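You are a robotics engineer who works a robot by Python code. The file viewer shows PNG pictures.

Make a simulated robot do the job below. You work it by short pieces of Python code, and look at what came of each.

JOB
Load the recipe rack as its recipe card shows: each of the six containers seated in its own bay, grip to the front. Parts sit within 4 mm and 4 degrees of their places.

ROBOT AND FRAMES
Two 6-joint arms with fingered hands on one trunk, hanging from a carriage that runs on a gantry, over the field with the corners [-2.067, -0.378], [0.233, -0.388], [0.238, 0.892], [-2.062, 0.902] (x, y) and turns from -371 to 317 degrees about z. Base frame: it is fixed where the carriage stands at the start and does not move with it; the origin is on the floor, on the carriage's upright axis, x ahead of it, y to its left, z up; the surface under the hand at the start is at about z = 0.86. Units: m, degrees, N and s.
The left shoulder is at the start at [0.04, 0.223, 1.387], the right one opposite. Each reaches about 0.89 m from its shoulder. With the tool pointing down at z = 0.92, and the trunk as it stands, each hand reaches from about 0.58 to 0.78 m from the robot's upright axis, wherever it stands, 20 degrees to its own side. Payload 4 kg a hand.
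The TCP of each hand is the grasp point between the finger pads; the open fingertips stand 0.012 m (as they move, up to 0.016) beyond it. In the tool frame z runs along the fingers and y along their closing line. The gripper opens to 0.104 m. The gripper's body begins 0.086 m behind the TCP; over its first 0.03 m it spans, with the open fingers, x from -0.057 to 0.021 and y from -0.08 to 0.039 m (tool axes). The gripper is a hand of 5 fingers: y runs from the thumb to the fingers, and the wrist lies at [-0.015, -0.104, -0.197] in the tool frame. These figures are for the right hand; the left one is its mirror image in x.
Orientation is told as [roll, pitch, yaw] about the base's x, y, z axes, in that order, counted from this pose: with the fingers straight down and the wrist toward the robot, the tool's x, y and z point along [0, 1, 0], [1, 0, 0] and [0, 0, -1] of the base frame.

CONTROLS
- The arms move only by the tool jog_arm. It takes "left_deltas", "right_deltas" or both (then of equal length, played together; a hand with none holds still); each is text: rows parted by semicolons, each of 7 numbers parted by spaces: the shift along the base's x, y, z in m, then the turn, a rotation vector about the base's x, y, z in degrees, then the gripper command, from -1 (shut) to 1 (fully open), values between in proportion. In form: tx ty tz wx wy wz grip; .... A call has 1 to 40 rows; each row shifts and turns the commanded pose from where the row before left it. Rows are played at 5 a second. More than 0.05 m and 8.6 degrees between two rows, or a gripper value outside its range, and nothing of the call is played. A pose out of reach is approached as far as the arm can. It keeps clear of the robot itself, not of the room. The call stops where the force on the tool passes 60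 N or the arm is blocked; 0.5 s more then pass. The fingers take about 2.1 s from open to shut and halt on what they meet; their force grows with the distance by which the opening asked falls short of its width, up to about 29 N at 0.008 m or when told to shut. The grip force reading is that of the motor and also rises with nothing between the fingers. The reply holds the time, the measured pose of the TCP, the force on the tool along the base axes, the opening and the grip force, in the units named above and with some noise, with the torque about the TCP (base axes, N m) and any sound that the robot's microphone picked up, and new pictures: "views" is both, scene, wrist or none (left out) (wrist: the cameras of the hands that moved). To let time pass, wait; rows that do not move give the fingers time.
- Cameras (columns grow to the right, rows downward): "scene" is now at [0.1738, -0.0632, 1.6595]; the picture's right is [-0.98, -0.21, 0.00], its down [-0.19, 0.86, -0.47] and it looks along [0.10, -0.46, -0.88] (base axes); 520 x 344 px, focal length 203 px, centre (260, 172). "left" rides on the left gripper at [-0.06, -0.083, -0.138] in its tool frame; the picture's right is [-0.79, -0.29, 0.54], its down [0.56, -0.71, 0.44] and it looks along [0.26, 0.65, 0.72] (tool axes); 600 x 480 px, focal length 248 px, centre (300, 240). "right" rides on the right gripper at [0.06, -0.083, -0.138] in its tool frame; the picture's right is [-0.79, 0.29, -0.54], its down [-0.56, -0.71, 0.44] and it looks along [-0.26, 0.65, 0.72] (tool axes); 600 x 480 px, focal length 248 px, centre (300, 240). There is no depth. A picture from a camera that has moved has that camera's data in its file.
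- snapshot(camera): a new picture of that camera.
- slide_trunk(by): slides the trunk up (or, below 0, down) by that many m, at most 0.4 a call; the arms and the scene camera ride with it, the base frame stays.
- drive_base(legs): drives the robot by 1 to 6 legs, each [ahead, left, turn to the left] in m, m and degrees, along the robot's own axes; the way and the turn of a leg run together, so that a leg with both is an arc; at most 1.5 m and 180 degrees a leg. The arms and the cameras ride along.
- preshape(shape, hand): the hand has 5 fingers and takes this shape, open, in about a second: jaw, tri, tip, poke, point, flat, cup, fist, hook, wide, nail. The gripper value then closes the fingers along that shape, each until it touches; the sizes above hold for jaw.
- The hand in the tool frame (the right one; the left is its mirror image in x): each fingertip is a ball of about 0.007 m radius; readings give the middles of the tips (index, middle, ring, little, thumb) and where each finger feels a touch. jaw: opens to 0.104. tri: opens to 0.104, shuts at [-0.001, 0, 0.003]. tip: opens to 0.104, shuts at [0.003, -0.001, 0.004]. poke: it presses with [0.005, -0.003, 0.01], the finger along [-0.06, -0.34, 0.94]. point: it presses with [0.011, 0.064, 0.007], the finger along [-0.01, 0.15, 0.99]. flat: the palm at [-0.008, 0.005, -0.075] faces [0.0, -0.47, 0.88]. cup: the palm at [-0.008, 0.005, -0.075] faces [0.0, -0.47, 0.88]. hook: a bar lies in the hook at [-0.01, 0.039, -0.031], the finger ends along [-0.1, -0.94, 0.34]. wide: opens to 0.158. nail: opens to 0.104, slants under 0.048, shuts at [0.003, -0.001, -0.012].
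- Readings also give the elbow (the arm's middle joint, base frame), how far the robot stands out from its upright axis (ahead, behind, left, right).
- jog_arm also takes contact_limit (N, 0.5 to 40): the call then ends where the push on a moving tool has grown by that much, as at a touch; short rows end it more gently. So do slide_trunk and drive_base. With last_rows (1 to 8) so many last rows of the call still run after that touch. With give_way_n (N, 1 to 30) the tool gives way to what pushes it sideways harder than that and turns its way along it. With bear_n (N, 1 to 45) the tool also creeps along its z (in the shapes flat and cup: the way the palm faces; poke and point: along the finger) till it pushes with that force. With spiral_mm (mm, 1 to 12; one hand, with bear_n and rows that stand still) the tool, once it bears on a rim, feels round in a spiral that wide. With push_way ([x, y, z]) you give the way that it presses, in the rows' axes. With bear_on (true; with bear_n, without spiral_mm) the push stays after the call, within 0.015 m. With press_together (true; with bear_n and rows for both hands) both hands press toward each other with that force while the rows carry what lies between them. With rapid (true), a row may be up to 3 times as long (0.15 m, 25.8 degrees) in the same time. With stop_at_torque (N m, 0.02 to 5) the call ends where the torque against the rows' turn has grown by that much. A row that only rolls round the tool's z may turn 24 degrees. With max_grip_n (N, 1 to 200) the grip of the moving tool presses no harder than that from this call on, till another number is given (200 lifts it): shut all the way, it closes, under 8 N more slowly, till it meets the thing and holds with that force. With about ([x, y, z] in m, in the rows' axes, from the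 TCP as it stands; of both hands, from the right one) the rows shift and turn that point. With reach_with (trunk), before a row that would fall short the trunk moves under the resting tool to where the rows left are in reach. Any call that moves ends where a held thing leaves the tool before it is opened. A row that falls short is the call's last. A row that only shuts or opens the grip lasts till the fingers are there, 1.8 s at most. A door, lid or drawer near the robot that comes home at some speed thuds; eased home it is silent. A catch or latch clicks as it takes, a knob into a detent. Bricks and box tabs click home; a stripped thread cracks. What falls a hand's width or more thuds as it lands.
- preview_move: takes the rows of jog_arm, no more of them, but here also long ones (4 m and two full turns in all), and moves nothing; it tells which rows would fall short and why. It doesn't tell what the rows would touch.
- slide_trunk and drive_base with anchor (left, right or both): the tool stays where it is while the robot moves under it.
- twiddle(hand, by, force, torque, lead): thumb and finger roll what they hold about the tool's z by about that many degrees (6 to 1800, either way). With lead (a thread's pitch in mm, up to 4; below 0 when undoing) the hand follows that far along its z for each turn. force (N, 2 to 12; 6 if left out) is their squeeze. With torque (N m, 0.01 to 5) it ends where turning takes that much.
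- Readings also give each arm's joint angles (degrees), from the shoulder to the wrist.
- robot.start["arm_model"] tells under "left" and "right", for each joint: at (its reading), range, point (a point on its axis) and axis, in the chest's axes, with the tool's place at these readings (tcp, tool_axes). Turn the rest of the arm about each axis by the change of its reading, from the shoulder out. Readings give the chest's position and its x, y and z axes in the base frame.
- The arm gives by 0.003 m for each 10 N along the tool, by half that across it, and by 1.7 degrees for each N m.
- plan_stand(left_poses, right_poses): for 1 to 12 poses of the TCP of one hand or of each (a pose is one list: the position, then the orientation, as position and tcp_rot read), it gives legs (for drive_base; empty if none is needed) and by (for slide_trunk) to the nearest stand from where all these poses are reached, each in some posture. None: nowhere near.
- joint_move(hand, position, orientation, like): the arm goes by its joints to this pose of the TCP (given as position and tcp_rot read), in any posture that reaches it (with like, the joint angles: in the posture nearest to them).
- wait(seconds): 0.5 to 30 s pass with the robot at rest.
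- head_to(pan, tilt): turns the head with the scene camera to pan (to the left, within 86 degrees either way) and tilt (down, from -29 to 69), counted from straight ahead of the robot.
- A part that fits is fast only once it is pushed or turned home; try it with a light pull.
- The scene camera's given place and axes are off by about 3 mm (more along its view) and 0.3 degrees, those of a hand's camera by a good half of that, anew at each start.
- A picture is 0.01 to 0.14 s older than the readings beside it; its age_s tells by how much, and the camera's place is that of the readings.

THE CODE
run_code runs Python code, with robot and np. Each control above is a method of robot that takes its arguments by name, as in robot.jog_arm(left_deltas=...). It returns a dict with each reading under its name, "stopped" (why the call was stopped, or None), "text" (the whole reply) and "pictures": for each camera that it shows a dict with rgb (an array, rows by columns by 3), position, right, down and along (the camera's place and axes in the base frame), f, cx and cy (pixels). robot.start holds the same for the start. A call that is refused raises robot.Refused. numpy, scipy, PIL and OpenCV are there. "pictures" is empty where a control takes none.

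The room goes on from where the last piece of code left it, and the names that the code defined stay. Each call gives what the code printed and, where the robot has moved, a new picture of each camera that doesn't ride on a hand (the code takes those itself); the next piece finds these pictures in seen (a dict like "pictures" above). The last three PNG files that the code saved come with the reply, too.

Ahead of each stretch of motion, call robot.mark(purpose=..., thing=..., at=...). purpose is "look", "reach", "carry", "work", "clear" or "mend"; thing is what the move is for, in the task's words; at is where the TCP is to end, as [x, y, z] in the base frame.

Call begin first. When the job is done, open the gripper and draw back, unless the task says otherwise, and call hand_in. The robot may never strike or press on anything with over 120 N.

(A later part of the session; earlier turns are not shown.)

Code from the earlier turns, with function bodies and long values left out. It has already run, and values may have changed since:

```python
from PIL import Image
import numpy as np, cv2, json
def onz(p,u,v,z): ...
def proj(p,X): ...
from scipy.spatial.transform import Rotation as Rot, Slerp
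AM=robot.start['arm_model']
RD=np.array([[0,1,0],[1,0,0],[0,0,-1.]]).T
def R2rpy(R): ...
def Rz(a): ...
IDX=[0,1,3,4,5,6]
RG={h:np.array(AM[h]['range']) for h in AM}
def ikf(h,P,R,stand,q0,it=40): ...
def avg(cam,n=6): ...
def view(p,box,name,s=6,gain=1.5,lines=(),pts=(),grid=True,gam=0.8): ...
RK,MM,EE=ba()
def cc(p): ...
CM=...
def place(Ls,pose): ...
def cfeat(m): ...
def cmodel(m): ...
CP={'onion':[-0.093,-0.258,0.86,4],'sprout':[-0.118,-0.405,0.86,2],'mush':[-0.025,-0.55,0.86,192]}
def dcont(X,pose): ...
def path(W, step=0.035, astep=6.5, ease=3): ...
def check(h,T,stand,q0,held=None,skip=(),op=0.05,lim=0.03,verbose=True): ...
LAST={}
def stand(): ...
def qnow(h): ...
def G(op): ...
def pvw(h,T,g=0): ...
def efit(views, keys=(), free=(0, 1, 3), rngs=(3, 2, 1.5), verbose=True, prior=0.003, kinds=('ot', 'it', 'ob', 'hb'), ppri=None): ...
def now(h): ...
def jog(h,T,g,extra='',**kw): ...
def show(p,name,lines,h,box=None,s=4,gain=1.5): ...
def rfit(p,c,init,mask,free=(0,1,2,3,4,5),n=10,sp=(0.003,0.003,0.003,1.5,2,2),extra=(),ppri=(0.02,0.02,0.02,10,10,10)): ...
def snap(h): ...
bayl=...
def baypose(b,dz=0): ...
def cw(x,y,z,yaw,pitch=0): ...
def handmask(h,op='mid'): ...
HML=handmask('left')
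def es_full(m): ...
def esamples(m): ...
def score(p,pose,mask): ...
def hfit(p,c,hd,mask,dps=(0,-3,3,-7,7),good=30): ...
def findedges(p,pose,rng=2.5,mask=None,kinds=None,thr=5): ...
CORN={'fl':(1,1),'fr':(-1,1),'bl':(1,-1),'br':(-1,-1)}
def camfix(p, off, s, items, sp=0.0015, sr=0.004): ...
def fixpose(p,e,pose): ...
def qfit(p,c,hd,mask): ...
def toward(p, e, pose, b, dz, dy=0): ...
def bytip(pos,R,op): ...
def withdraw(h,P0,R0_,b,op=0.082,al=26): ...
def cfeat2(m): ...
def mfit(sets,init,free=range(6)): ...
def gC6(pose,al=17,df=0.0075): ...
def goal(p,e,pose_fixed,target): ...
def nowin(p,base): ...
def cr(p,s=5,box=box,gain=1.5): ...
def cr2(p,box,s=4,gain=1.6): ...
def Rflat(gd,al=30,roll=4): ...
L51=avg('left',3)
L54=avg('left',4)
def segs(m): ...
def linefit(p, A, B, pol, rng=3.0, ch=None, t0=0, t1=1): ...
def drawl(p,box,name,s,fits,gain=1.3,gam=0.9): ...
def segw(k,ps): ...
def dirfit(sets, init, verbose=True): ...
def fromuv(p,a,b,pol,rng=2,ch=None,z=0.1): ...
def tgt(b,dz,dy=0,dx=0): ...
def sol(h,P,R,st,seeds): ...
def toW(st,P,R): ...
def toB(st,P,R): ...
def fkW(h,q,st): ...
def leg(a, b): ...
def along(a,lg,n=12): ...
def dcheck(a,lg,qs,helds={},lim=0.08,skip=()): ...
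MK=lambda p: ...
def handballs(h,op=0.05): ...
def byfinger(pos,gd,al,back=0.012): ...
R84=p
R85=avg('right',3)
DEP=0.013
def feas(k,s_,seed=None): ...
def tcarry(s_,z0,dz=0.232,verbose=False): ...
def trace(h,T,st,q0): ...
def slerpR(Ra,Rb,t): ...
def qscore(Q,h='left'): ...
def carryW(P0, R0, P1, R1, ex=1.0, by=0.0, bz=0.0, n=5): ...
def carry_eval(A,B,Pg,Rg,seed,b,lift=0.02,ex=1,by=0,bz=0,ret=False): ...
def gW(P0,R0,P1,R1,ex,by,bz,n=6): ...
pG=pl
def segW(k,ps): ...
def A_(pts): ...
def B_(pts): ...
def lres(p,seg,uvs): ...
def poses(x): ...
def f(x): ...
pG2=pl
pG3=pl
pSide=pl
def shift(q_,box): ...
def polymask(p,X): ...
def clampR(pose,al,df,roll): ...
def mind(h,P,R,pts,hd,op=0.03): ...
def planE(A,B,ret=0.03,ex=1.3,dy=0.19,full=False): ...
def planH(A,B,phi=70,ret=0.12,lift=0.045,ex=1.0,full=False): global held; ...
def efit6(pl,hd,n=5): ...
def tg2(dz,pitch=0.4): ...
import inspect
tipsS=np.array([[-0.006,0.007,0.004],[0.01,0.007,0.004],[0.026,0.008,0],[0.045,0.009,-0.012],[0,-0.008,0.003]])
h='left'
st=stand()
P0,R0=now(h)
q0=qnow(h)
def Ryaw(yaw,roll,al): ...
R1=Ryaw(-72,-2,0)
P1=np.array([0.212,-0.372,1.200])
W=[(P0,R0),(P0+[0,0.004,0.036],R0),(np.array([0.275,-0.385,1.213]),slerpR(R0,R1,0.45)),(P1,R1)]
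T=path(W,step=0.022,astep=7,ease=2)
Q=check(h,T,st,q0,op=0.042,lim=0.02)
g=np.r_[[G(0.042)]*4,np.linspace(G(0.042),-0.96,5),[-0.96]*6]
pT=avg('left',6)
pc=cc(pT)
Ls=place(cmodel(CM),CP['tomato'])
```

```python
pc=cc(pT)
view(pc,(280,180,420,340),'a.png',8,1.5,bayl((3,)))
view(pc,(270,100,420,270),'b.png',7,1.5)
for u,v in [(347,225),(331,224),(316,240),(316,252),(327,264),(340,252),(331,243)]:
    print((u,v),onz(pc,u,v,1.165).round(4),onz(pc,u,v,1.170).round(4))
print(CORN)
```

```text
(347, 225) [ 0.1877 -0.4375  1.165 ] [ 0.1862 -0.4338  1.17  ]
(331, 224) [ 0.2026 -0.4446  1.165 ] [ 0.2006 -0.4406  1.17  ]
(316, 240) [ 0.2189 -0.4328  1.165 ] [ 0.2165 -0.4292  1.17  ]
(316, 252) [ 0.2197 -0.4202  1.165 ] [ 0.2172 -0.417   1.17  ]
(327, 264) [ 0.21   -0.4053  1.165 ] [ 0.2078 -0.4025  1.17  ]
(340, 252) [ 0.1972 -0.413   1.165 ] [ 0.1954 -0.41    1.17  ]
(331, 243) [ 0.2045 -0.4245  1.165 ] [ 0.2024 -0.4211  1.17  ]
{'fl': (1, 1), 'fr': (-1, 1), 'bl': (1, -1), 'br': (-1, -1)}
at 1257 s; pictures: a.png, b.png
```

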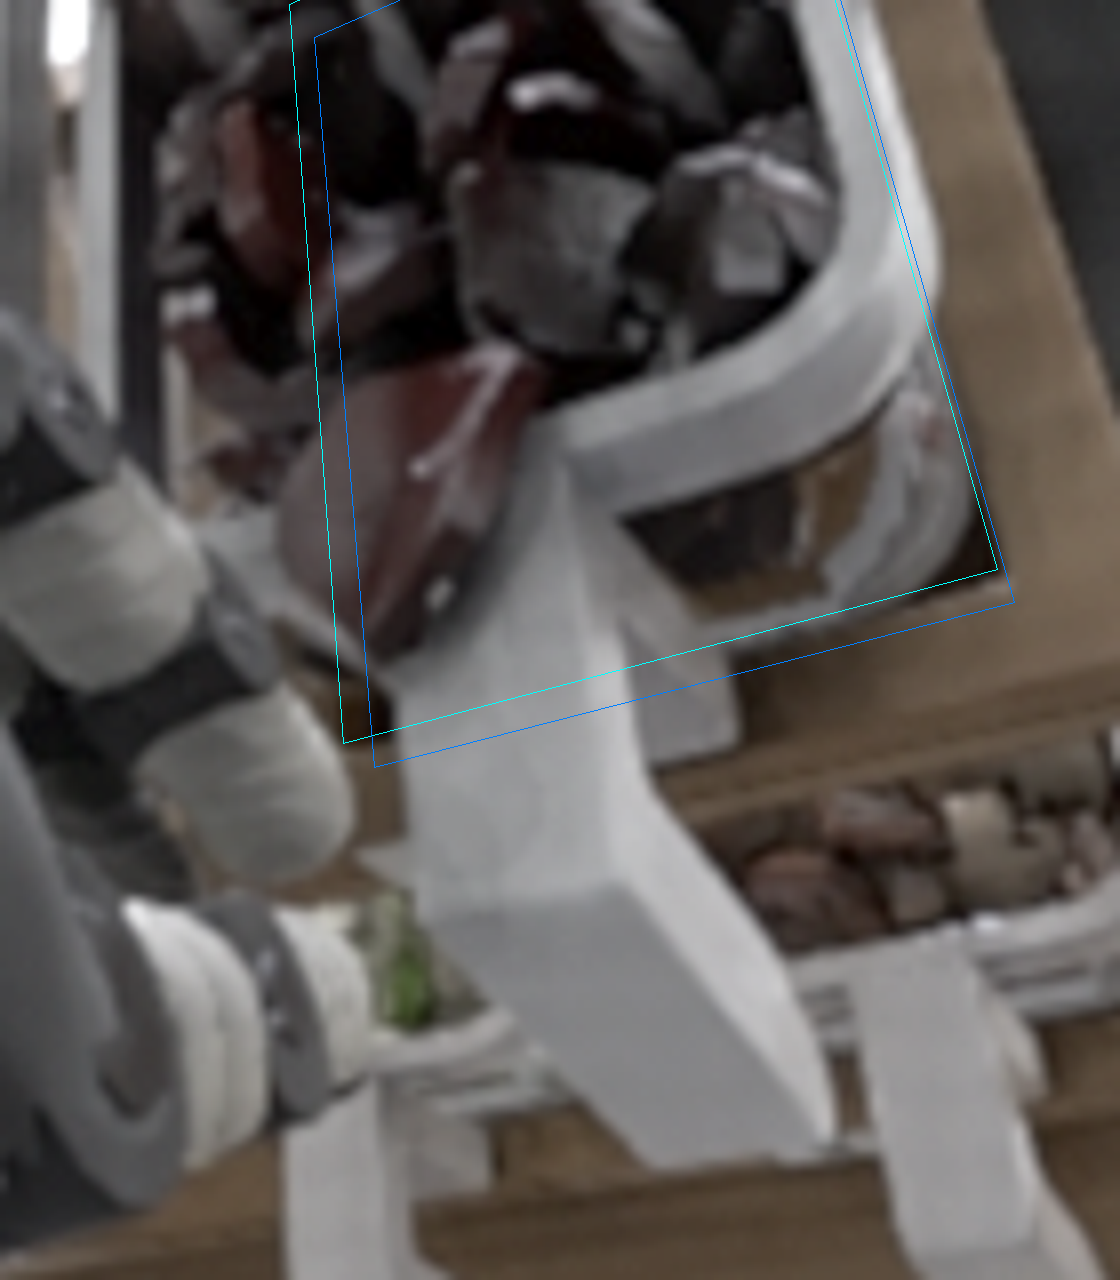

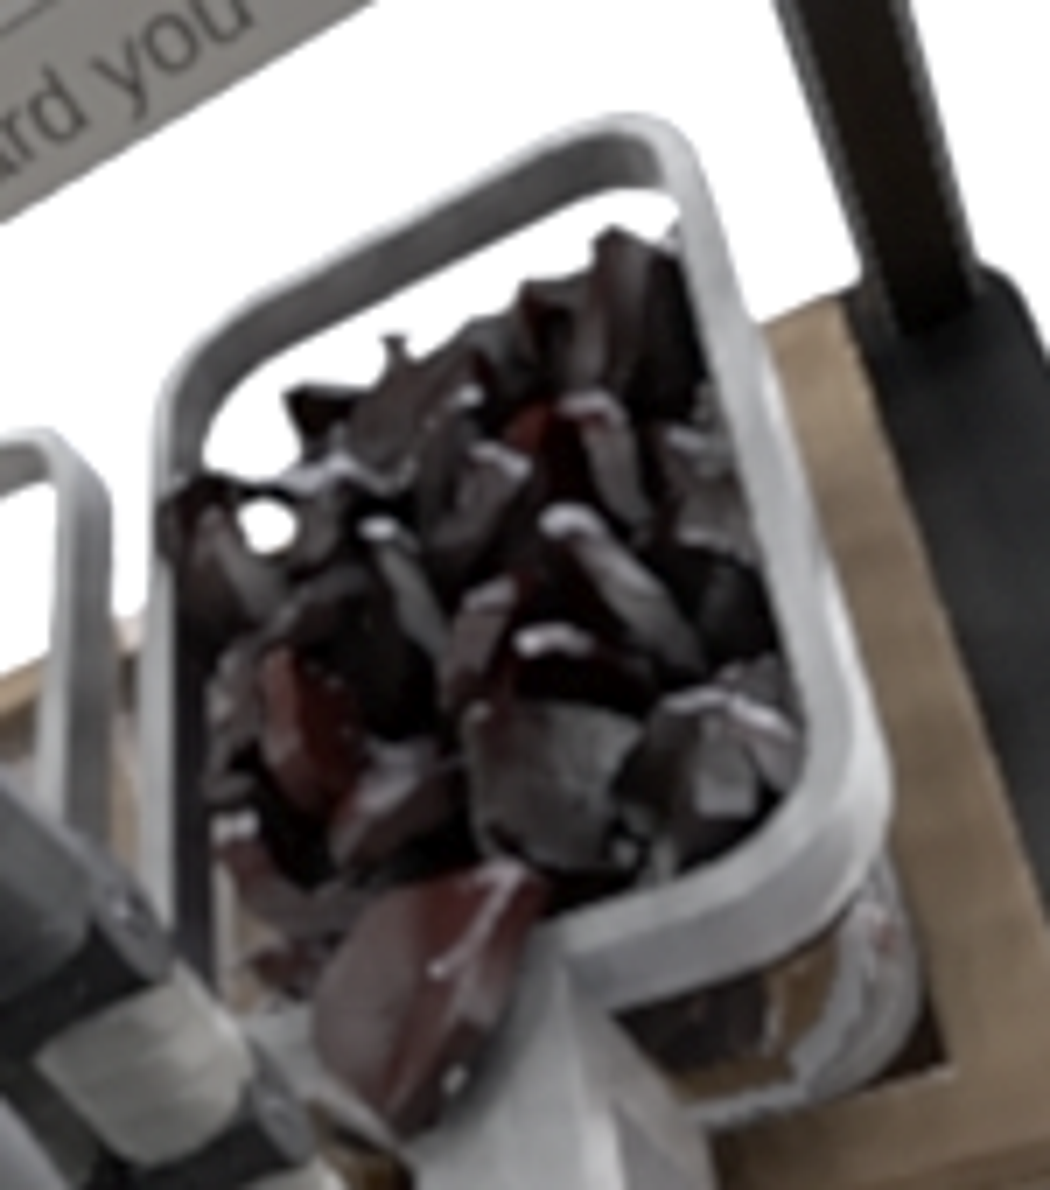

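```python
print(RK,DEP)
pc=cc(pT)
view(pc,(360,215,460,325),'a.png',10,1.6,bayl((3,6)))
mask=np.zeros((480,600),bool); print(type(HML),getattr(HML,'shape',None),HML.dtype if hasattr(HML,'dtype') else None, HML.mean())
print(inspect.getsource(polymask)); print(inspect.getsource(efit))
ps=rfit(pc,'tomato',CP['tomato'],HML,n=8,sp=(0.002,0.002,0.001,1,0.5,0.5))
print(np.round((np.array(ps[:3])-baypose(3)[:3])*1e3,1),np.round(ps[3:],1))
view(pc,(270,100,420,340),'b.png',5,1.5,place(cmodel(CM),ps))
```

```text
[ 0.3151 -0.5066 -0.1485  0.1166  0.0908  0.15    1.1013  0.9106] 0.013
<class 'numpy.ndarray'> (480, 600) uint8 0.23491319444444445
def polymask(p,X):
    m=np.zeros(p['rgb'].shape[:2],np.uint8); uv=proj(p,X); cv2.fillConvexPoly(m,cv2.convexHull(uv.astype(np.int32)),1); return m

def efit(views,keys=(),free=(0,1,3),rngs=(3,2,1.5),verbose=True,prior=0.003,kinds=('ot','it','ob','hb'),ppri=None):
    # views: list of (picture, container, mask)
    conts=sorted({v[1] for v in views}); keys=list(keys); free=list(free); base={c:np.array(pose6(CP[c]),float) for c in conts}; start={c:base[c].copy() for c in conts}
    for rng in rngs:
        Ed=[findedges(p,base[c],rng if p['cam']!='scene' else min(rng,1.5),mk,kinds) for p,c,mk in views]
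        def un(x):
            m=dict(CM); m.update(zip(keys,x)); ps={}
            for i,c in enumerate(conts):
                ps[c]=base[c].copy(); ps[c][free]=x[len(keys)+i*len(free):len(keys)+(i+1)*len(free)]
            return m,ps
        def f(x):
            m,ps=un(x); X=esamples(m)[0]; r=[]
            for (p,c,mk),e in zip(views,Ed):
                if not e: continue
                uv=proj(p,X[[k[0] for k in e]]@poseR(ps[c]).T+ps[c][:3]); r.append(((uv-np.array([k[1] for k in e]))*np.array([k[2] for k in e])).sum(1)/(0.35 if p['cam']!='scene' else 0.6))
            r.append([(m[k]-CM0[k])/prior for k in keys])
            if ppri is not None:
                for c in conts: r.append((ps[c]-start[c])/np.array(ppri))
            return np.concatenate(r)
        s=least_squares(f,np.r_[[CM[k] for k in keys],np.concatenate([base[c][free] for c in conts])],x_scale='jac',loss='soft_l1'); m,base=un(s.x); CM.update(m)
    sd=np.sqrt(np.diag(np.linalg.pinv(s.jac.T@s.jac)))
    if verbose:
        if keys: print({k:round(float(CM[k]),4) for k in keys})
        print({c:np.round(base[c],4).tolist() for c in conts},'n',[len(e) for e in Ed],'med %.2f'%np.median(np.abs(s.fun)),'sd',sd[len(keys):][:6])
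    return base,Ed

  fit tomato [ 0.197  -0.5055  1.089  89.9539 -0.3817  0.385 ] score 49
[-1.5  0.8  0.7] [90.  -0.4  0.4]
at 1257 s; pictures: a.png, b.png
```

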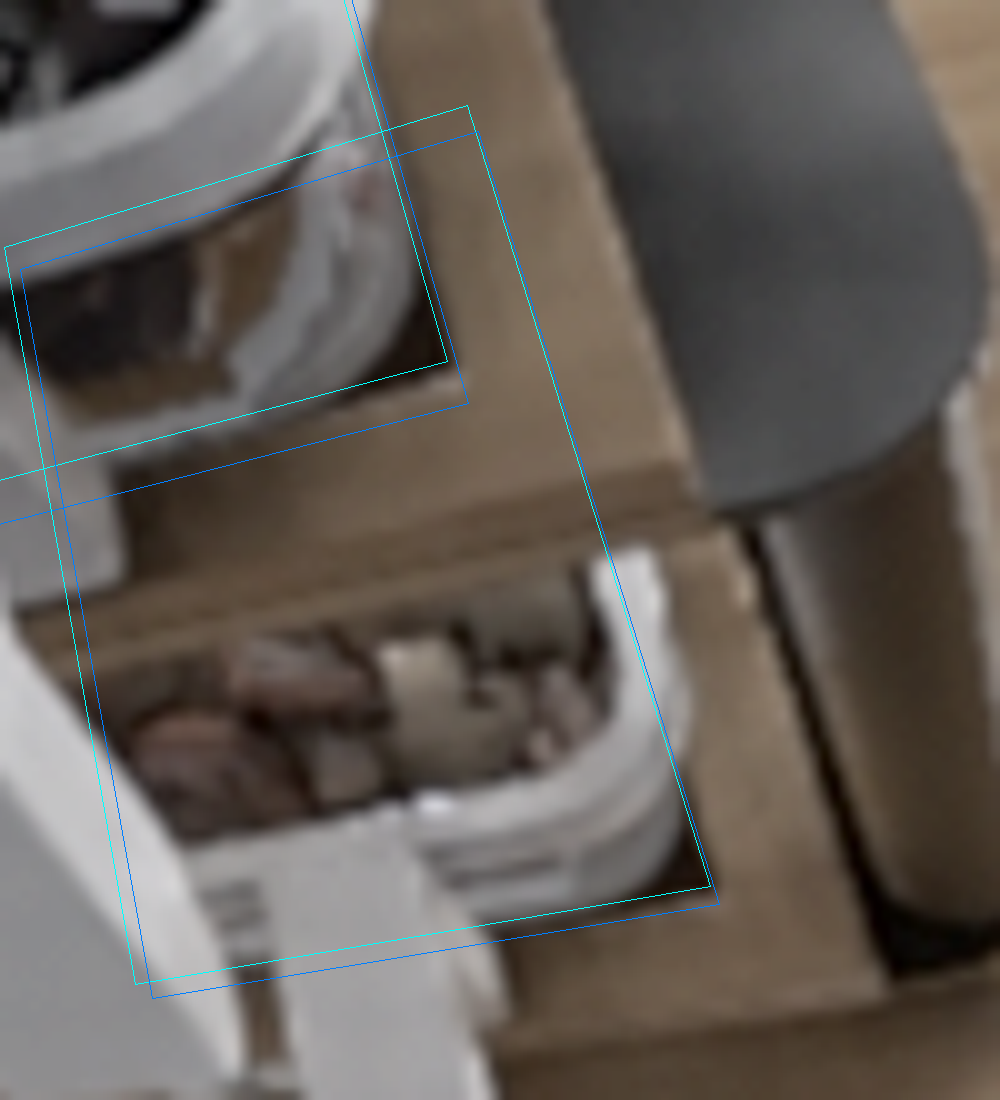

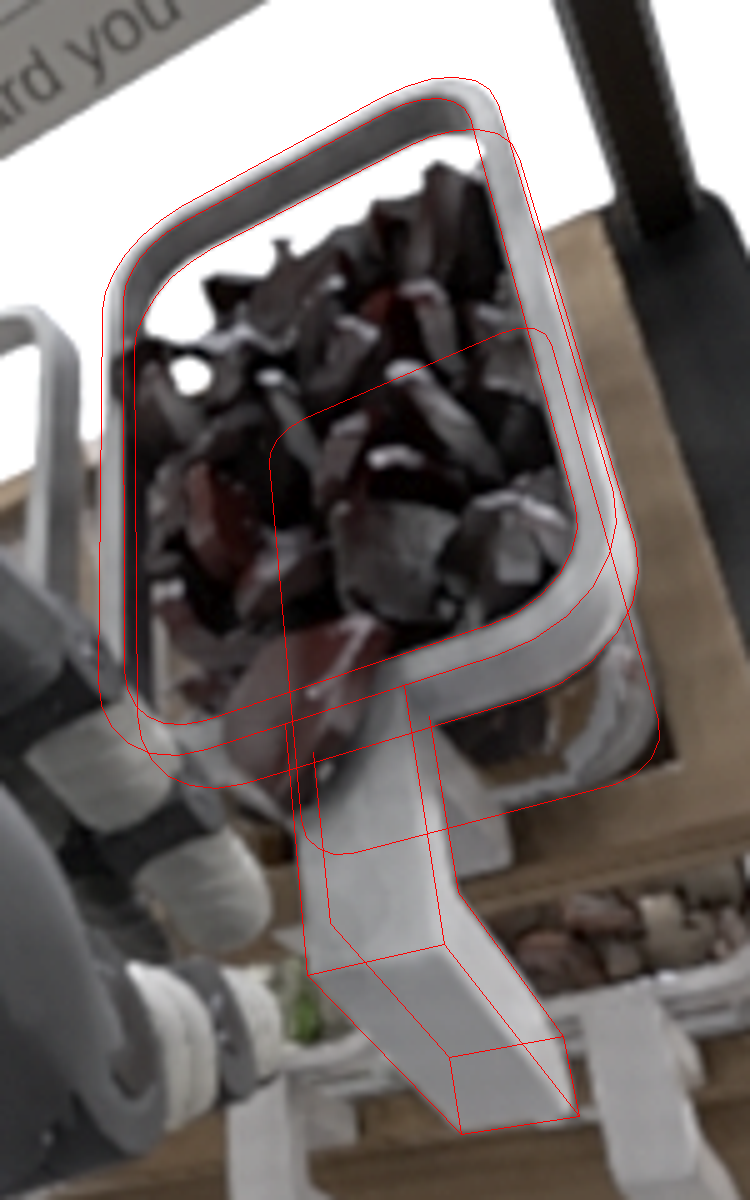

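```python
h='left'; st=stand(); P0,R0=now(h); q0=qnow(h)
R1=Ryaw(-86,-1,0); print((np.array(LAST['left_fingertips'])@R1.T).round(4))
W=[(P0,R0),(np.array([0.2078,-0.377,1.181]),slerpR(R0,R1,0.85)),(np.array([0.2065,-0.389,1.1768]),R1),(np.array([0.2045,-0.408,1.1766]),R1),(np.array([0.2025,-0.428,1.1766]),R1)]
T=path(W,step=0.007,astep=4,ease=1)
Q=check(h,T,st,q0,op=0.003,lim=0.02); print(qscore(Q))
robot.mark(purpose='mend',thing='stray dried tomato piece, swept back into its container',at=[0.2025,-0.428,1.177])
r=jog(h,T,-0.96,contact_limit=4)
pT2=avg('left',5)
show(pT2,'a.png',place(cmodel(CM),CP['tomato']),h,box=(240,100,480,400),s=4)
```

```text
[[-0.0063 -0.0085 -0.0037]
 [ 0.0111 -0.0074 -0.0041]
 [ 0.0275 -0.007  -0.0003]
 [ 0.0465 -0.0071  0.0116]
 [-0.0002  0.0079 -0.0036]]
n 12 margin 26 err 0.0001 qmin [ 24.   3.   0.  63. -10. -71.   8.] qmax [ 34.   6.   0.  83.   1. -61.  24.] maxstep 4.0 
    {('hand', 'tomato'): (0.004, 12)}
15.437342284895209
stopped None | t 1265.8 {'position': [0.2028, -0.4284, 1.1769], 'tcp_rot': [-1.2, 0.1, -85.8], 'contact_force': [0.0, 0.3, 0.2], 'wrist_torque': [-0.04, 0.01, 0.0], 'opening': 0.0019, 'grip_force': 0.1, 'shape': 'jaw', 'fingertips': [[-0.0068, 0.008, 0.0038], [0.0106, 0.0082, 0.0039], [0.0269, 0.0089, -0.0002], [0.0457, 0.0103, -0.0124], [0.0007, -0.0092, 0.0029]], 'joint angles': [34.8, 4.9, 0.0, 63.1, 0.0, -61.4, 8.7], "joints allow a turn about the tool's z of": [60.0, -70.0]}
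["left joints allow a turn about the tool's z of: [60.0, -70.0]"]
  at [ 0.2016 -0.4286  1.1778] [ -1.2852   0.2156 -85.8551] off [-0.0009 -0.0006  0.0012] [0.1948 0.2998 0.1454]
at 1270 s; pictures: scene, a.png
```

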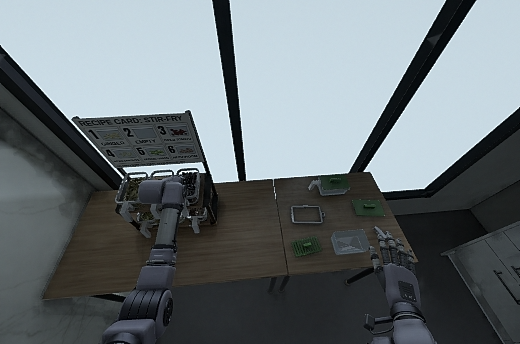

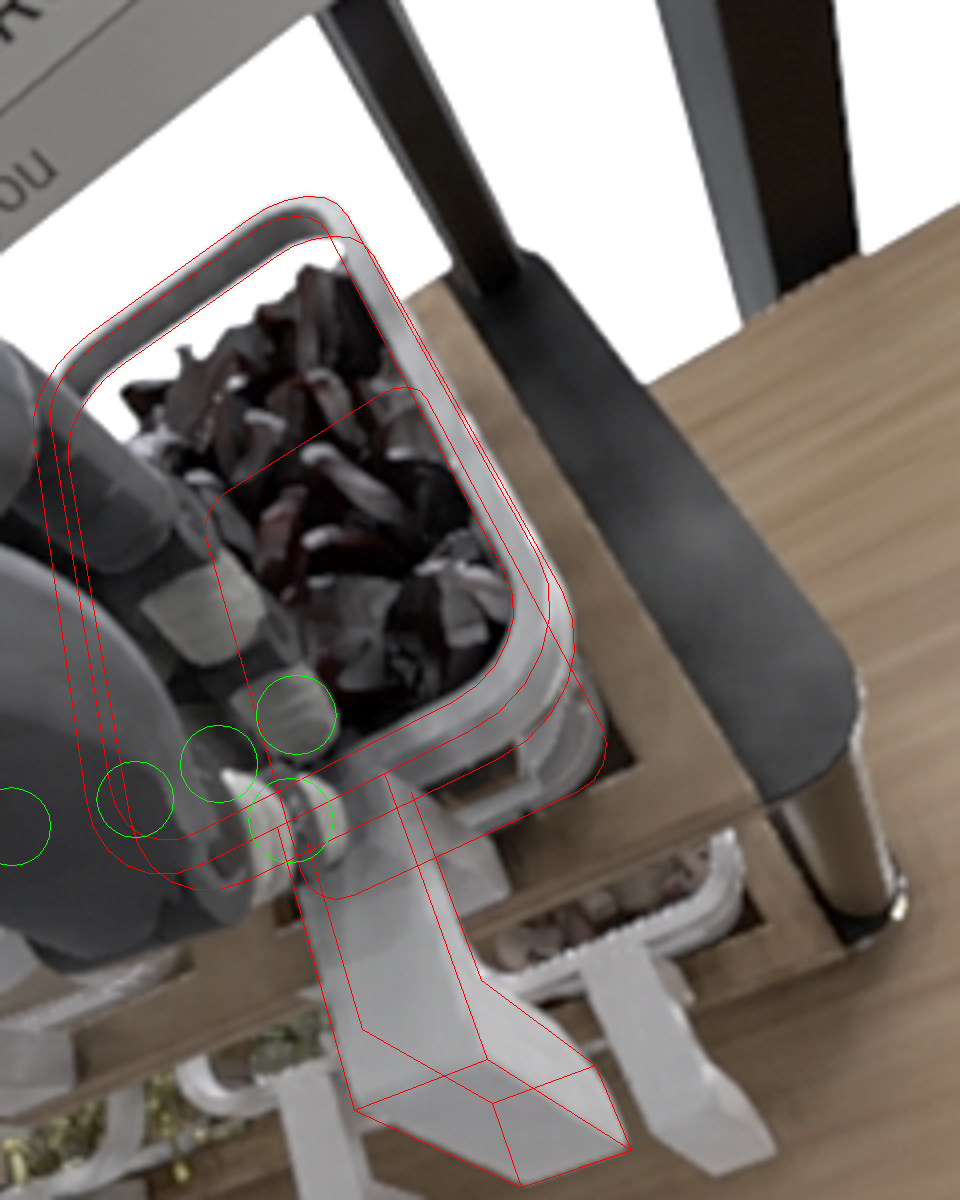

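```python
def sheet(items,name,cols=2):
    ims=[Image.fromarray(a) for a in items]; w=max(i.width for i in ims); hh=max(i.height for i in ims); n=len(ims); rws=(n+cols-1)//cols
    S=Image.new('RGB',(w*cols,hh*rws))
    for k,i in enumerate(ims): S.paste(i,((k%cols)*w,(k//cols)*hh))
    S.save(name)
def around(p,X,hw=70,hh=55,s=5,gain=1.7):
    pc=cc(p) if p['cam']!='scene' else p; u,v=proj(pc,X)[0]; u=int(u); v=int(v); return cr2(pc,(u-hw,v-hh,u+hw,v+hh),s,gain)
allp={k:v for k,v in globals().items() if isinstance(v,dict) and 'rgb' in v and v.get('cam') in('left','right')}
X=np.array([0.4317,-0.5068,0.92])
for k,p in allp.items():
    d=X-p['position']; 
    if np.linalg.norm(d)<0.36 and d@p['along']>0.05: print(k,p['cam'],np.round(p['position'],3),proj(p,X)[0].round(),round(float(np.linalg.norm(d)),3))
```

```text
L16 left [ 0.334 -0.296  1.156] [425. 308.] 0.331
L17 left [ 0.334 -0.296  1.156] [425. 308.] 0.331
L18 left [ 0.334 -0.296  1.156] [425. 308.] 0.331
L18c left [ 0.335 -0.295  1.155] [428. 308.] 0.331
Lx left [ 0.369 -0.263  1.09 ] [319. 242.] 0.304
L19 left [ 0.436 -0.202  1.078] [155. 438.] 0.343
L20 left [ 0.436 -0.202  1.078] [155. 438.] 0.343
L21 left [ 0.441 -0.2    1.025] [105. 423.] 0.325
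L22 left [ 0.44  -0.201  1.026] [106. 422.] 0.324
L23 left [ 0.443 -0.198  1.047] [127. 424.] 0.334
L24 left [ 0.369 -0.263  1.09 ] [319. 242.] 0.304
L25 left [ 0.369 -0.263  1.089] [319. 241.] 0.304
L26 left [ 0.37  -0.263  1.09 ] [321. 242.] 0.304
L27 left [ 0.35  -0.301  1.083] [324. 239.] 0.275
L28 left [ 0.35  -0.301  1.083] [324. 239.] 0.275
L29 left [ 0.341 -0.301  1.068] [323. 229.] 0.269
L30 left [ 0.341 -0.301  1.068] [322. 228.] 0.269
L31 left [ 0.341 -0.301  1.068] [322. 228.] 0.269
L34 left [ 0.381 -0.278  1.065] [316. 243.] 0.276
L34f left [ 0.381 -0.281  1.066] [318. 245.] 0.274
L35 left [ 0.357 -0.284  1.062] [317. 244.] 0.275
L31f left [ 0.341 -0.303  1.068] [323. 230.] 0.267
L36 left [ 0.356 -0.284  1.061] [315. 245.] 0.274
L37 left [ 0.356 -0.284  1.062] [315. 244.] 0.275
L36f left [ 0.356 -0.286  1.061] [316. 247.] 0.273
L37f left [ 0.356 -0.286  1.063] [317. 246.] 0.273
L38 left [ 0.356 -0.284  1.062] [315. 243.] 0.275
L38f left [ 0.356 -0.286  1.063] [317. 245.] 0.273
L39 left [ 0.33  -0.303  1.065] [324. 230.] 0.27
L40 left [ 0.323 -0.308  1.055] [327. 223.] 0.264
L41 left [ 0.321 -0.308  1.055] [326. 223.] 0.264
L41f left [ 0.323 -0.31   1.056] [328. 224.] 0.263
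L42 left [ 0.314 -0.316  1.053] [324. 221.] 0.261
L43 left [ 0.313 -0.317  1.053] [324. 221.] 0.261
L44 left [ 0.314 -0.315  1.051] [323. 219.] 0.26
L45 left [ 0.314 -0.315  1.051] [323. 219.] 0.26
L46 left [ 0.314 -0.315  1.051] [323. 219.] 0.26
L47 left [ 0.314 -0.315  1.051] [323. 219.] 0.26
L47f left [ 0.316 -0.317  1.052] [325. 220.] 0.258
L50 left [ 0.298 -0.355  1.011] [278. 305.] 0.222
L51 left [ 0.3   -0.36   0.978] [254. 285.] 0.206
L52 left [ 0.297 -0.357  0.975] [249. 283.] 0.208
L53 left [ 0.292 -0.353  1.001] [265. 298.] 0.224
L54 left [ 0.292 -0.353  1.001] [265. 298.] 0.224
L54f left [ 0.293 -0.357  1.002] [266. 302.] 0.22
L61 left [ 0.256 -0.281  1.08 ] [242. 300.] 0.328
L62 left [ 0.256 -0.281  1.065] [234. 294.] 0.32
L63 left [ 0.255 -0.282  1.066] [232. 294.] 0.321
Rb_ right [ 0.369 -0.325  1.002] [271. 213.] 0.209
R72 right [ 0.26  -0.284  1.083] [ 79. 106.] 0.326
R73 right [ 0.259 -0.283  1.068] [80. 92.] 0.319
R74 right [ 0.26  -0.284  1.068] [82. 92.] 0.318
R74f right [ 0.258 -0.284  1.069] [79. 90.] 0.319
R72f right [ 0.258 -0.284  1.084] [ 76. 105.] 0.326
R76 right [ 0.367 -0.321  1.026] [257. 223.] 0.224
R77 right [ 0.368 -0.323  1.001] [269. 213.] 0.211
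Ra_ right [ 0.369 -0.323  1.002] [270. 214.] 0.211
R78 right [ 0.369 -0.325  1.002] [271. 213.] 0.209
R79 right [ 0.371 -0.326  1.002] [272. 214.] 0.207
R80 right [ 0.366 -0.321  1.023] [258. 220.] 0.222
R81 right [ 0.366 -0.322  1.023] [258. 220.] 0.222
R82 right [ 0.362 -0.324  0.999] [262. 211.] 0.211
R83 right [ 0.364 -0.326  1.   ] [267. 213.] 0.209
R84 right [ 0.366 -0.328  1.001] [268. 213.] 0.207
R85 right [ 0.363 -0.321  1.025] [254. 219.] 0.224
q_ left [ 0.709 -0.428  1.128] [691. 178.] 0.356
pE0 left [ 0.699 -0.52   1.133] [942. 233.] 0.342
pl2 left [ 0.711 -0.555  1.077] [1710.  186.] 0.325
pE1 left [ 0.709 -0.427  1.128] [687. 178.] 0.356
at 1270 s; pictures: none, as the robot has not moved
```

```python
for k in ['pR_last','pG','pG2','pG3','pTop','pSide','pUp','pE2','pE3','pE4','pE5','ps3']:
    p=globals()[k]; print(k,p.get('cam'),np.round(p['position'],3),proj(p,X)[0].round(),round(float((X-p['position'])@p['along']),3))
sheet([around(R84,[0.42,-0.44,0.93],100,75,5),around(R85,[0.42,-0.44,0.93],100,75,5),around(L51,[0.42,-0.44,0.93],100,75,5),around(L54,[0.42,-0.44,0.93],100,75,5)],'a.png')
sheet([around(p,[0.47,-0.51,0.93],100,75,5) for p in (pG,pG2,pG3,pSide)],'b.png')
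```

```text
pR_last right [ 0.244 -0.139  1.07 ] [229. 186.] 0.413
pG left [ 0.756 -0.451  1.136] [268. 144.] 0.365
pG2 left [ 0.796 -0.457  1.106] [252. 114.] 0.362
pG3 left [ 0.794 -0.457  1.078] [240.  97.] 0.337
pTop left [ 0.354 -0.26   1.322] [360. 234.] 0.465
pSide left [ 0.751 -0.223  1.315] [272. 251.] 0.578
pUp left [ 0.525 -0.391  1.417] [411. 316.] 0.455
pE2 left [ 0.395 -0.162  1.415] [300. 267.] 0.601
pE3 left [ 0.233 -0.334  1.348] [397. 272.] 0.465
pE4 left [ 0.24  -0.403  1.332] [358. 284.] 0.448
pE5 left [ 0.238 -0.397  1.313] [352. 282.] 0.436
ps3 scene [ 0.157 -0.241  1.677] [167. 260.] 0.716
at 1270 s; pictures: a.png, b.png
```

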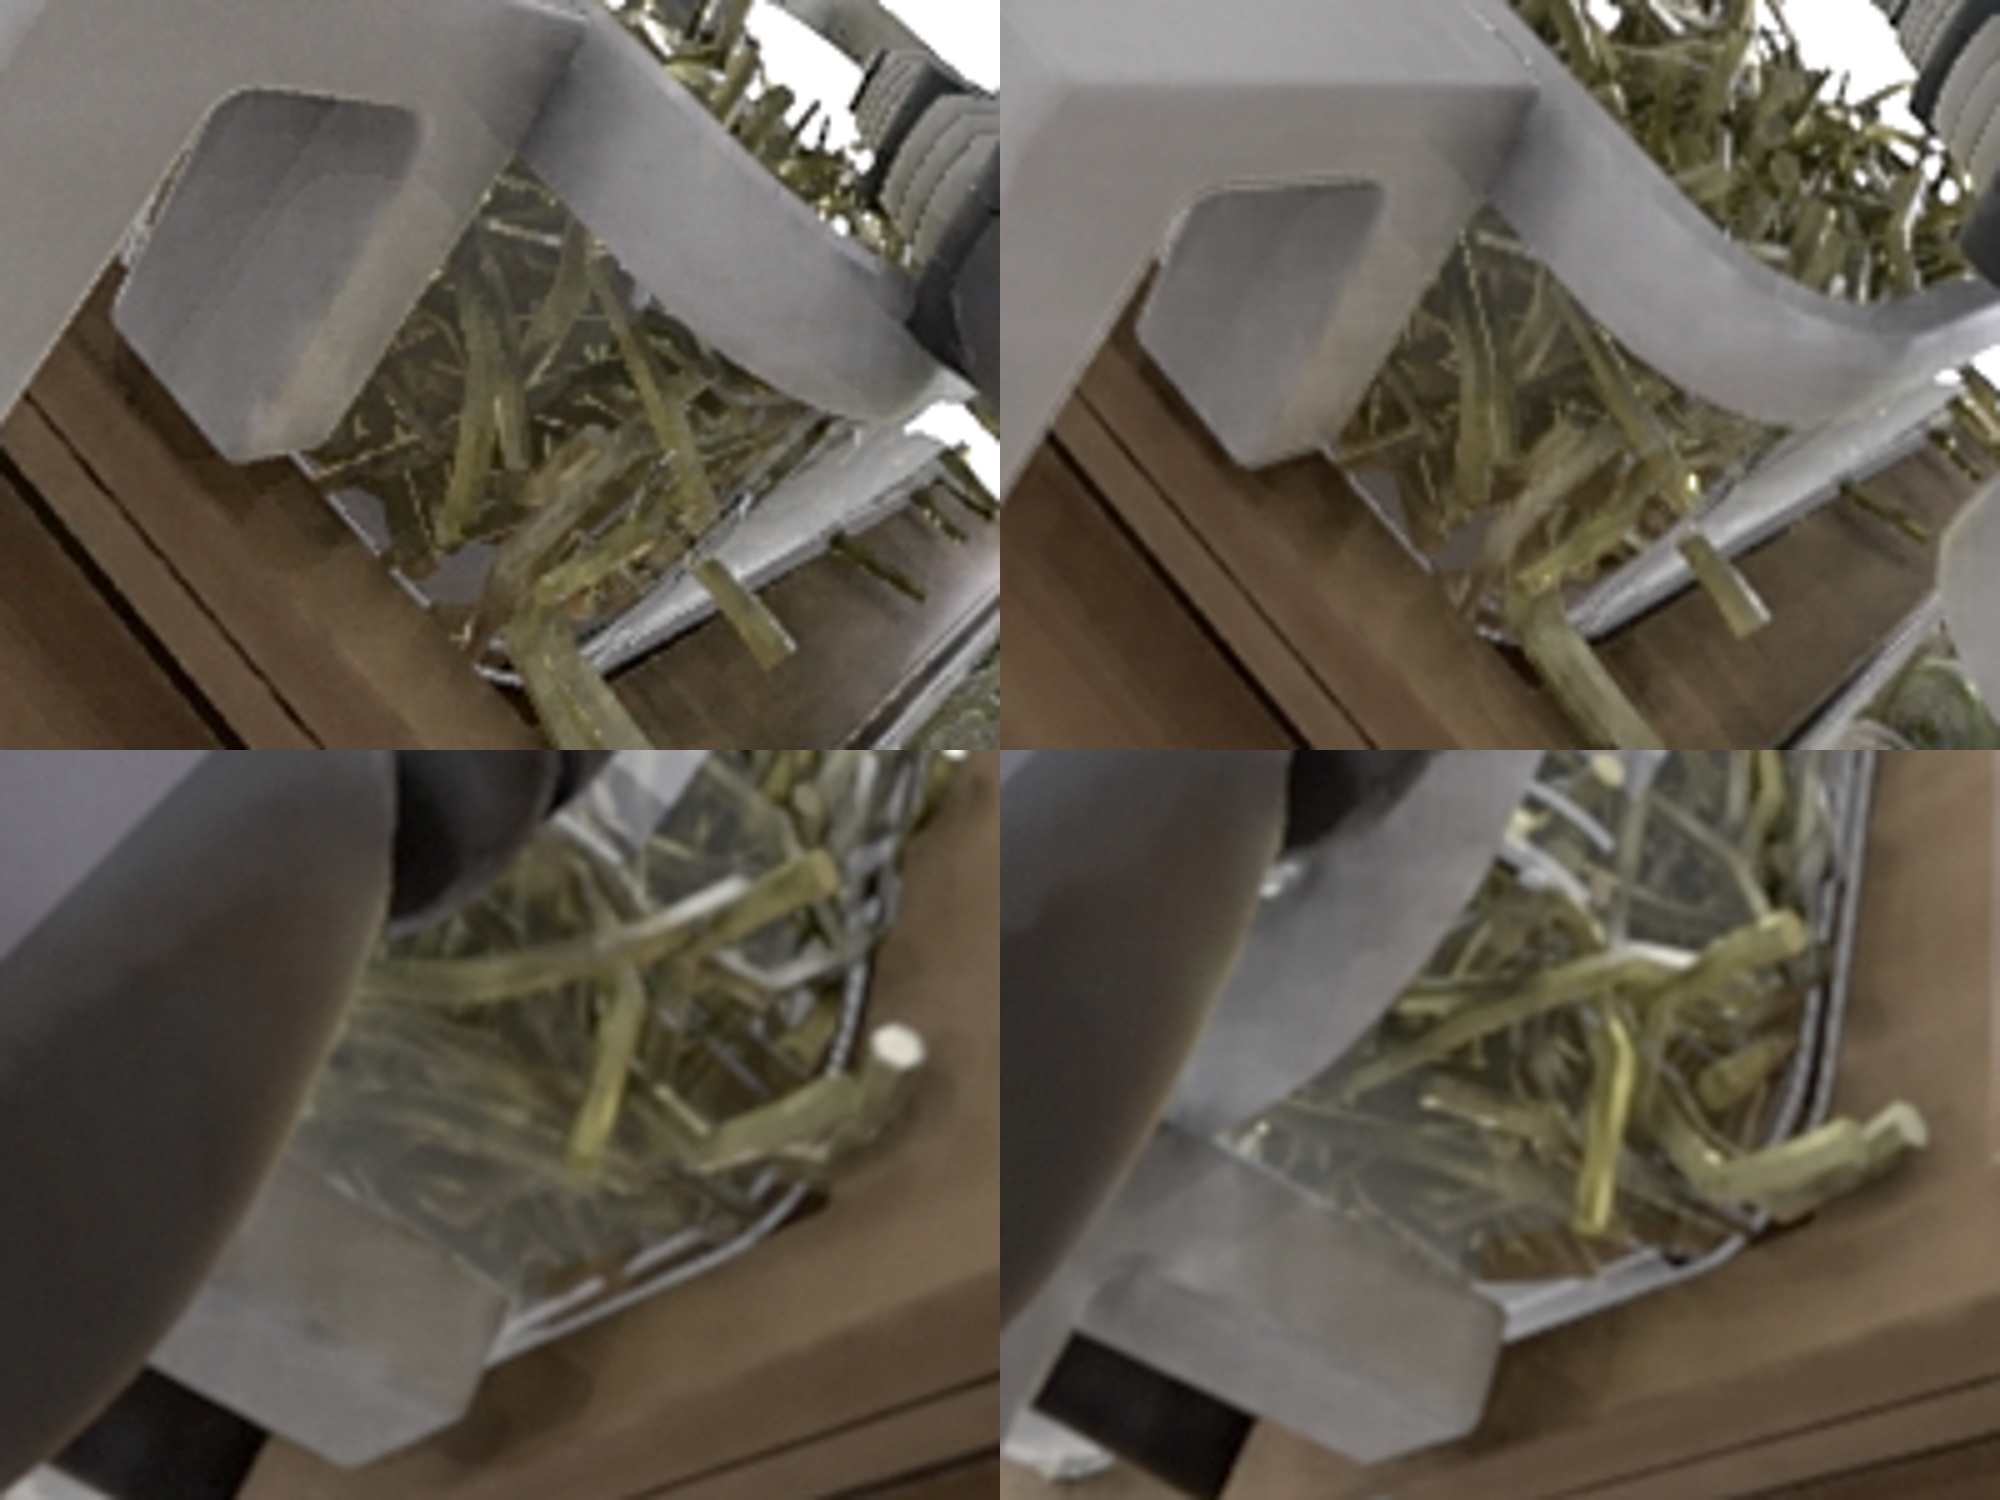

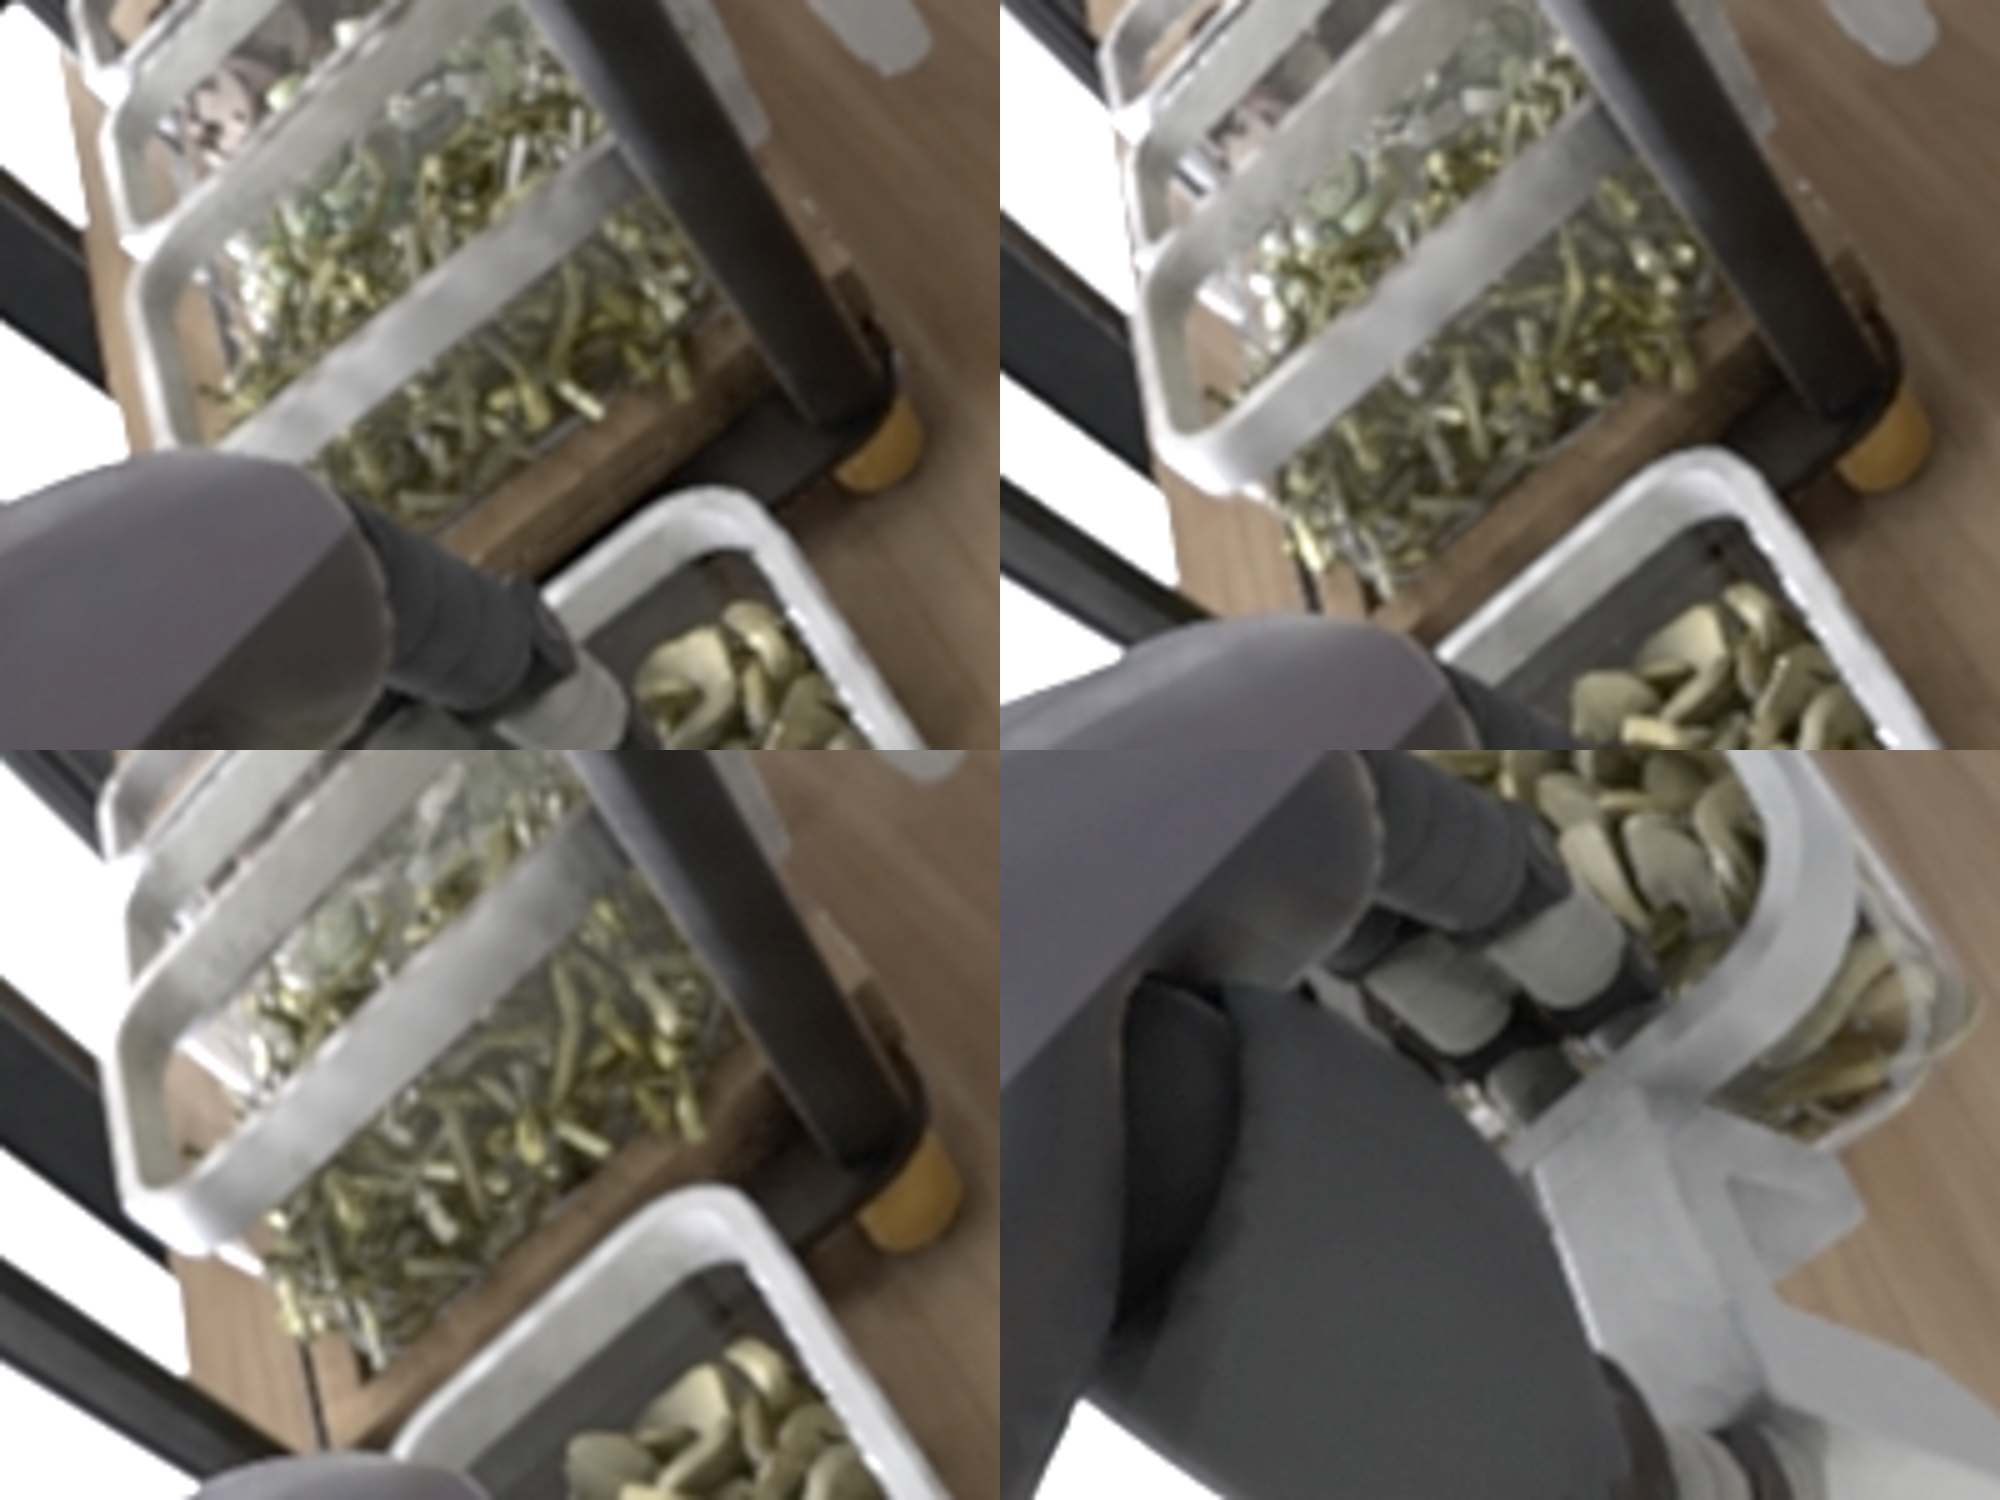

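```python
h='left'; st=stand(); q0=qnow(h)
PT=np.array([-0.011,0.064,0.007]); FD=np.array([0.01,0.15,0.99]); FD/=np.linalg.norm(FD); PTC=PT-0.007*FD
def bypt(pos,gd,al,roll=0):
    R=Rflat(gd,al,roll); return (np.array(pos)-R@PTC,R)
for gd in (100,115,130):
  for al in (15,25,35):
    P,R=bypt([0.362,-0.433,0.919],gd,al)
    cam=P+R@np.array([-0.06,-0.083,-0.138]); wr=P+R@np.array([0.015,-0.104,-0.197])
    out=[]
    for z in (1.623,1.5,1.4):
        q,e,pts,m=ikf(h,P,R,[st[0],st[1],st[2],z],q0); out.append((q.round().astype(int).tolist(),round(float(e),3)))
    print(gd,al,P.round(3),'cam',cam.round(3),'wr',wr.round(3)); print('    ',out)
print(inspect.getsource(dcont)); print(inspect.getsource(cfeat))
```

```text
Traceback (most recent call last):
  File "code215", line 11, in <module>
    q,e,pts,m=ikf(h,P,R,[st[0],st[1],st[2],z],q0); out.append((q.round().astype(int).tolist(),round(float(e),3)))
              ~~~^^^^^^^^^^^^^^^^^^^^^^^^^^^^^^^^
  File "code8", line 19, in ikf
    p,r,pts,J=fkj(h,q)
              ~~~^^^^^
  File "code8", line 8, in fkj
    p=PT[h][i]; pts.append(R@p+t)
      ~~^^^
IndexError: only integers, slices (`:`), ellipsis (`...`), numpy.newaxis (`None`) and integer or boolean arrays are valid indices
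at 1270 s; pictures: none, as the robot has not moved
```

```python
import linecache
PT={h_:np.array(AM[h_]['point']) for h_ in AM}
h='left'; st=stand(); q0=qnow(h); print(fkW(h,q0,st)[0],LAST['left_position'])
def bypt(pos,gd,al,roll=0):
    R=Rflat(gd,al,roll); return (np.array(pos)-R@PTC,R)
for gd in (100,115,130):
  for al in (15,25,35):
    P,R=bypt([0.362,-0.433,0.919],gd,al)
    cam=P+R@np.array([-0.06,-0.083,-0.138]); wr=P+R@np.array([0.015,-0.104,-0.197])
    out=[]
    for z in (1.623,1.5,1.4):
        q,e,pts,m=ikf(h,P,R,[st[0],st[1],st[2],z],q0); out.append((q.round().astype(int).tolist(),round(float(e),3)))
    print(gd,al,P.round(3),'cam',cam.round(3),'wr',wr.round(3)); print('    ',out)
```

```text
[ 0.2029 -0.4295  1.1786] [0.2028, -0.4284, 1.1769]
100 15 [ 0.362 -0.371  0.903] cam [ 0.283 -0.267  1.015] wr [ 0.351 -0.219  1.066]
     [([32, 16, 0, 20, 68, -1, -53], 0.063), ([23, 17, 0, 41, 10, -15, 7], 0.0), ([15, 21, 0, 71, 9, -36, 15], 0.0)]
100 25 [ 0.363 -0.375  0.892] cam [ 0.281 -0.254  0.982] wr [ 0.347 -0.197  1.027]
     [([38, 11, 0, -8, 0, 30, 13], 0.093), ([25, 16, 0, 32, 16, 3, 1], 0.001), ([12, 20, 0, 66, -1, -19, 23], 0.0)]
100 35 [ 0.364 -0.38   0.883] cam [ 0.279 -0.246  0.948] wr [ 0.344 -0.182  0.985]
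     [([32, 10, 0, -3, 2, 39, 13], 0.124), ([21, 14, 0, 34, 14, 15, 3], 0.018), ([12, 18, 0, 59, 0, -4, 20], 0.034)]
115 15 [ 0.346 -0.373  0.903] cam [ 0.243 -0.294  1.015] wr [ 0.296 -0.23   1.066]
     [([32, 18, 0, 21, -231, 7, 255], 0.059), ([24, 13, 0, 33, -46, -16, 71], 0.0), ([17, 15, 0, 68, -17, -40, 41], 0.0)]
115 25 [ 0.348 -0.377  0.892] cam [ 0.237 -0.281  0.982] wr [ 0.286 -0.209  1.027]
     [([32, 11, 0, 20, 70, 12, -50], 0.086), ([25, 19, 0, 23, -125, -13, 151], 0.0), ([14, 14, 0, 61, -40, -26, 63], 0.0)]
115 35 [ 0.35  -0.382  0.883] cam [ 0.234 -0.274  0.948] wr [ 0.28  -0.196  0.985]
     [([31, 6, 0, 6, 17, 32, 2], 0.148), ([31, 19, 0, 7, -154, -29, 179], 0.019), ([13, 18, 0, 50, -90, -18, 116], 0.0)]
130 15 [ 0.331 -0.379  0.903] cam [ 0.211 -0.329  1.015] wr [ 0.246 -0.254  1.066]
     [([35, 14, 0, -4, -124, -14, 162], 0.089), ([29, 10, 0, 25, -63, -28, 94], 0.0), ([21, 9, 0, 61, -35, -48, 61], 0.0)]
130 25 [ 0.334 -0.382  0.892] cam [ 0.202 -0.318  0.982] wr [ 0.231 -0.237  1.027]
     [([19, 12, 0, 25, -124, -14, 161], 0.118), ([34, 12, 0, 8, -106, -29, 138], 0.0), ([19, 9, 0, 55, -56, -39, 81], 0.0)]
130 35 [ 0.337 -0.386  0.883] cam [ 0.197 -0.312  0.948] wr [ 0.221 -0.225  0.985]
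     [([38, 11, 0, -15, -153, -39, 189], 0.141), ([26, 11, 0, 18, -116, -33, 148], 0.027), ([19, 10, 0, 45, -84, -35, 109], 0.0)]
at 1270 s; pictures: none, as the robot has not moved
```

```python
Ls=sum([place(cmodel(CM),baypose(b)) for b in (4,5,6)],[])
view(cc(pT),(235,285,365,375),'a.png',10,1.5,Ls)
view(cc(pT2),(200,330,400,460),'b.png',7,1.5,Ls)
view(cc(pT2),(200,330,400,460),'c.png',7,1.5)
```

```text
at 1270 s; pictures: a.png, b.png, c.png
```

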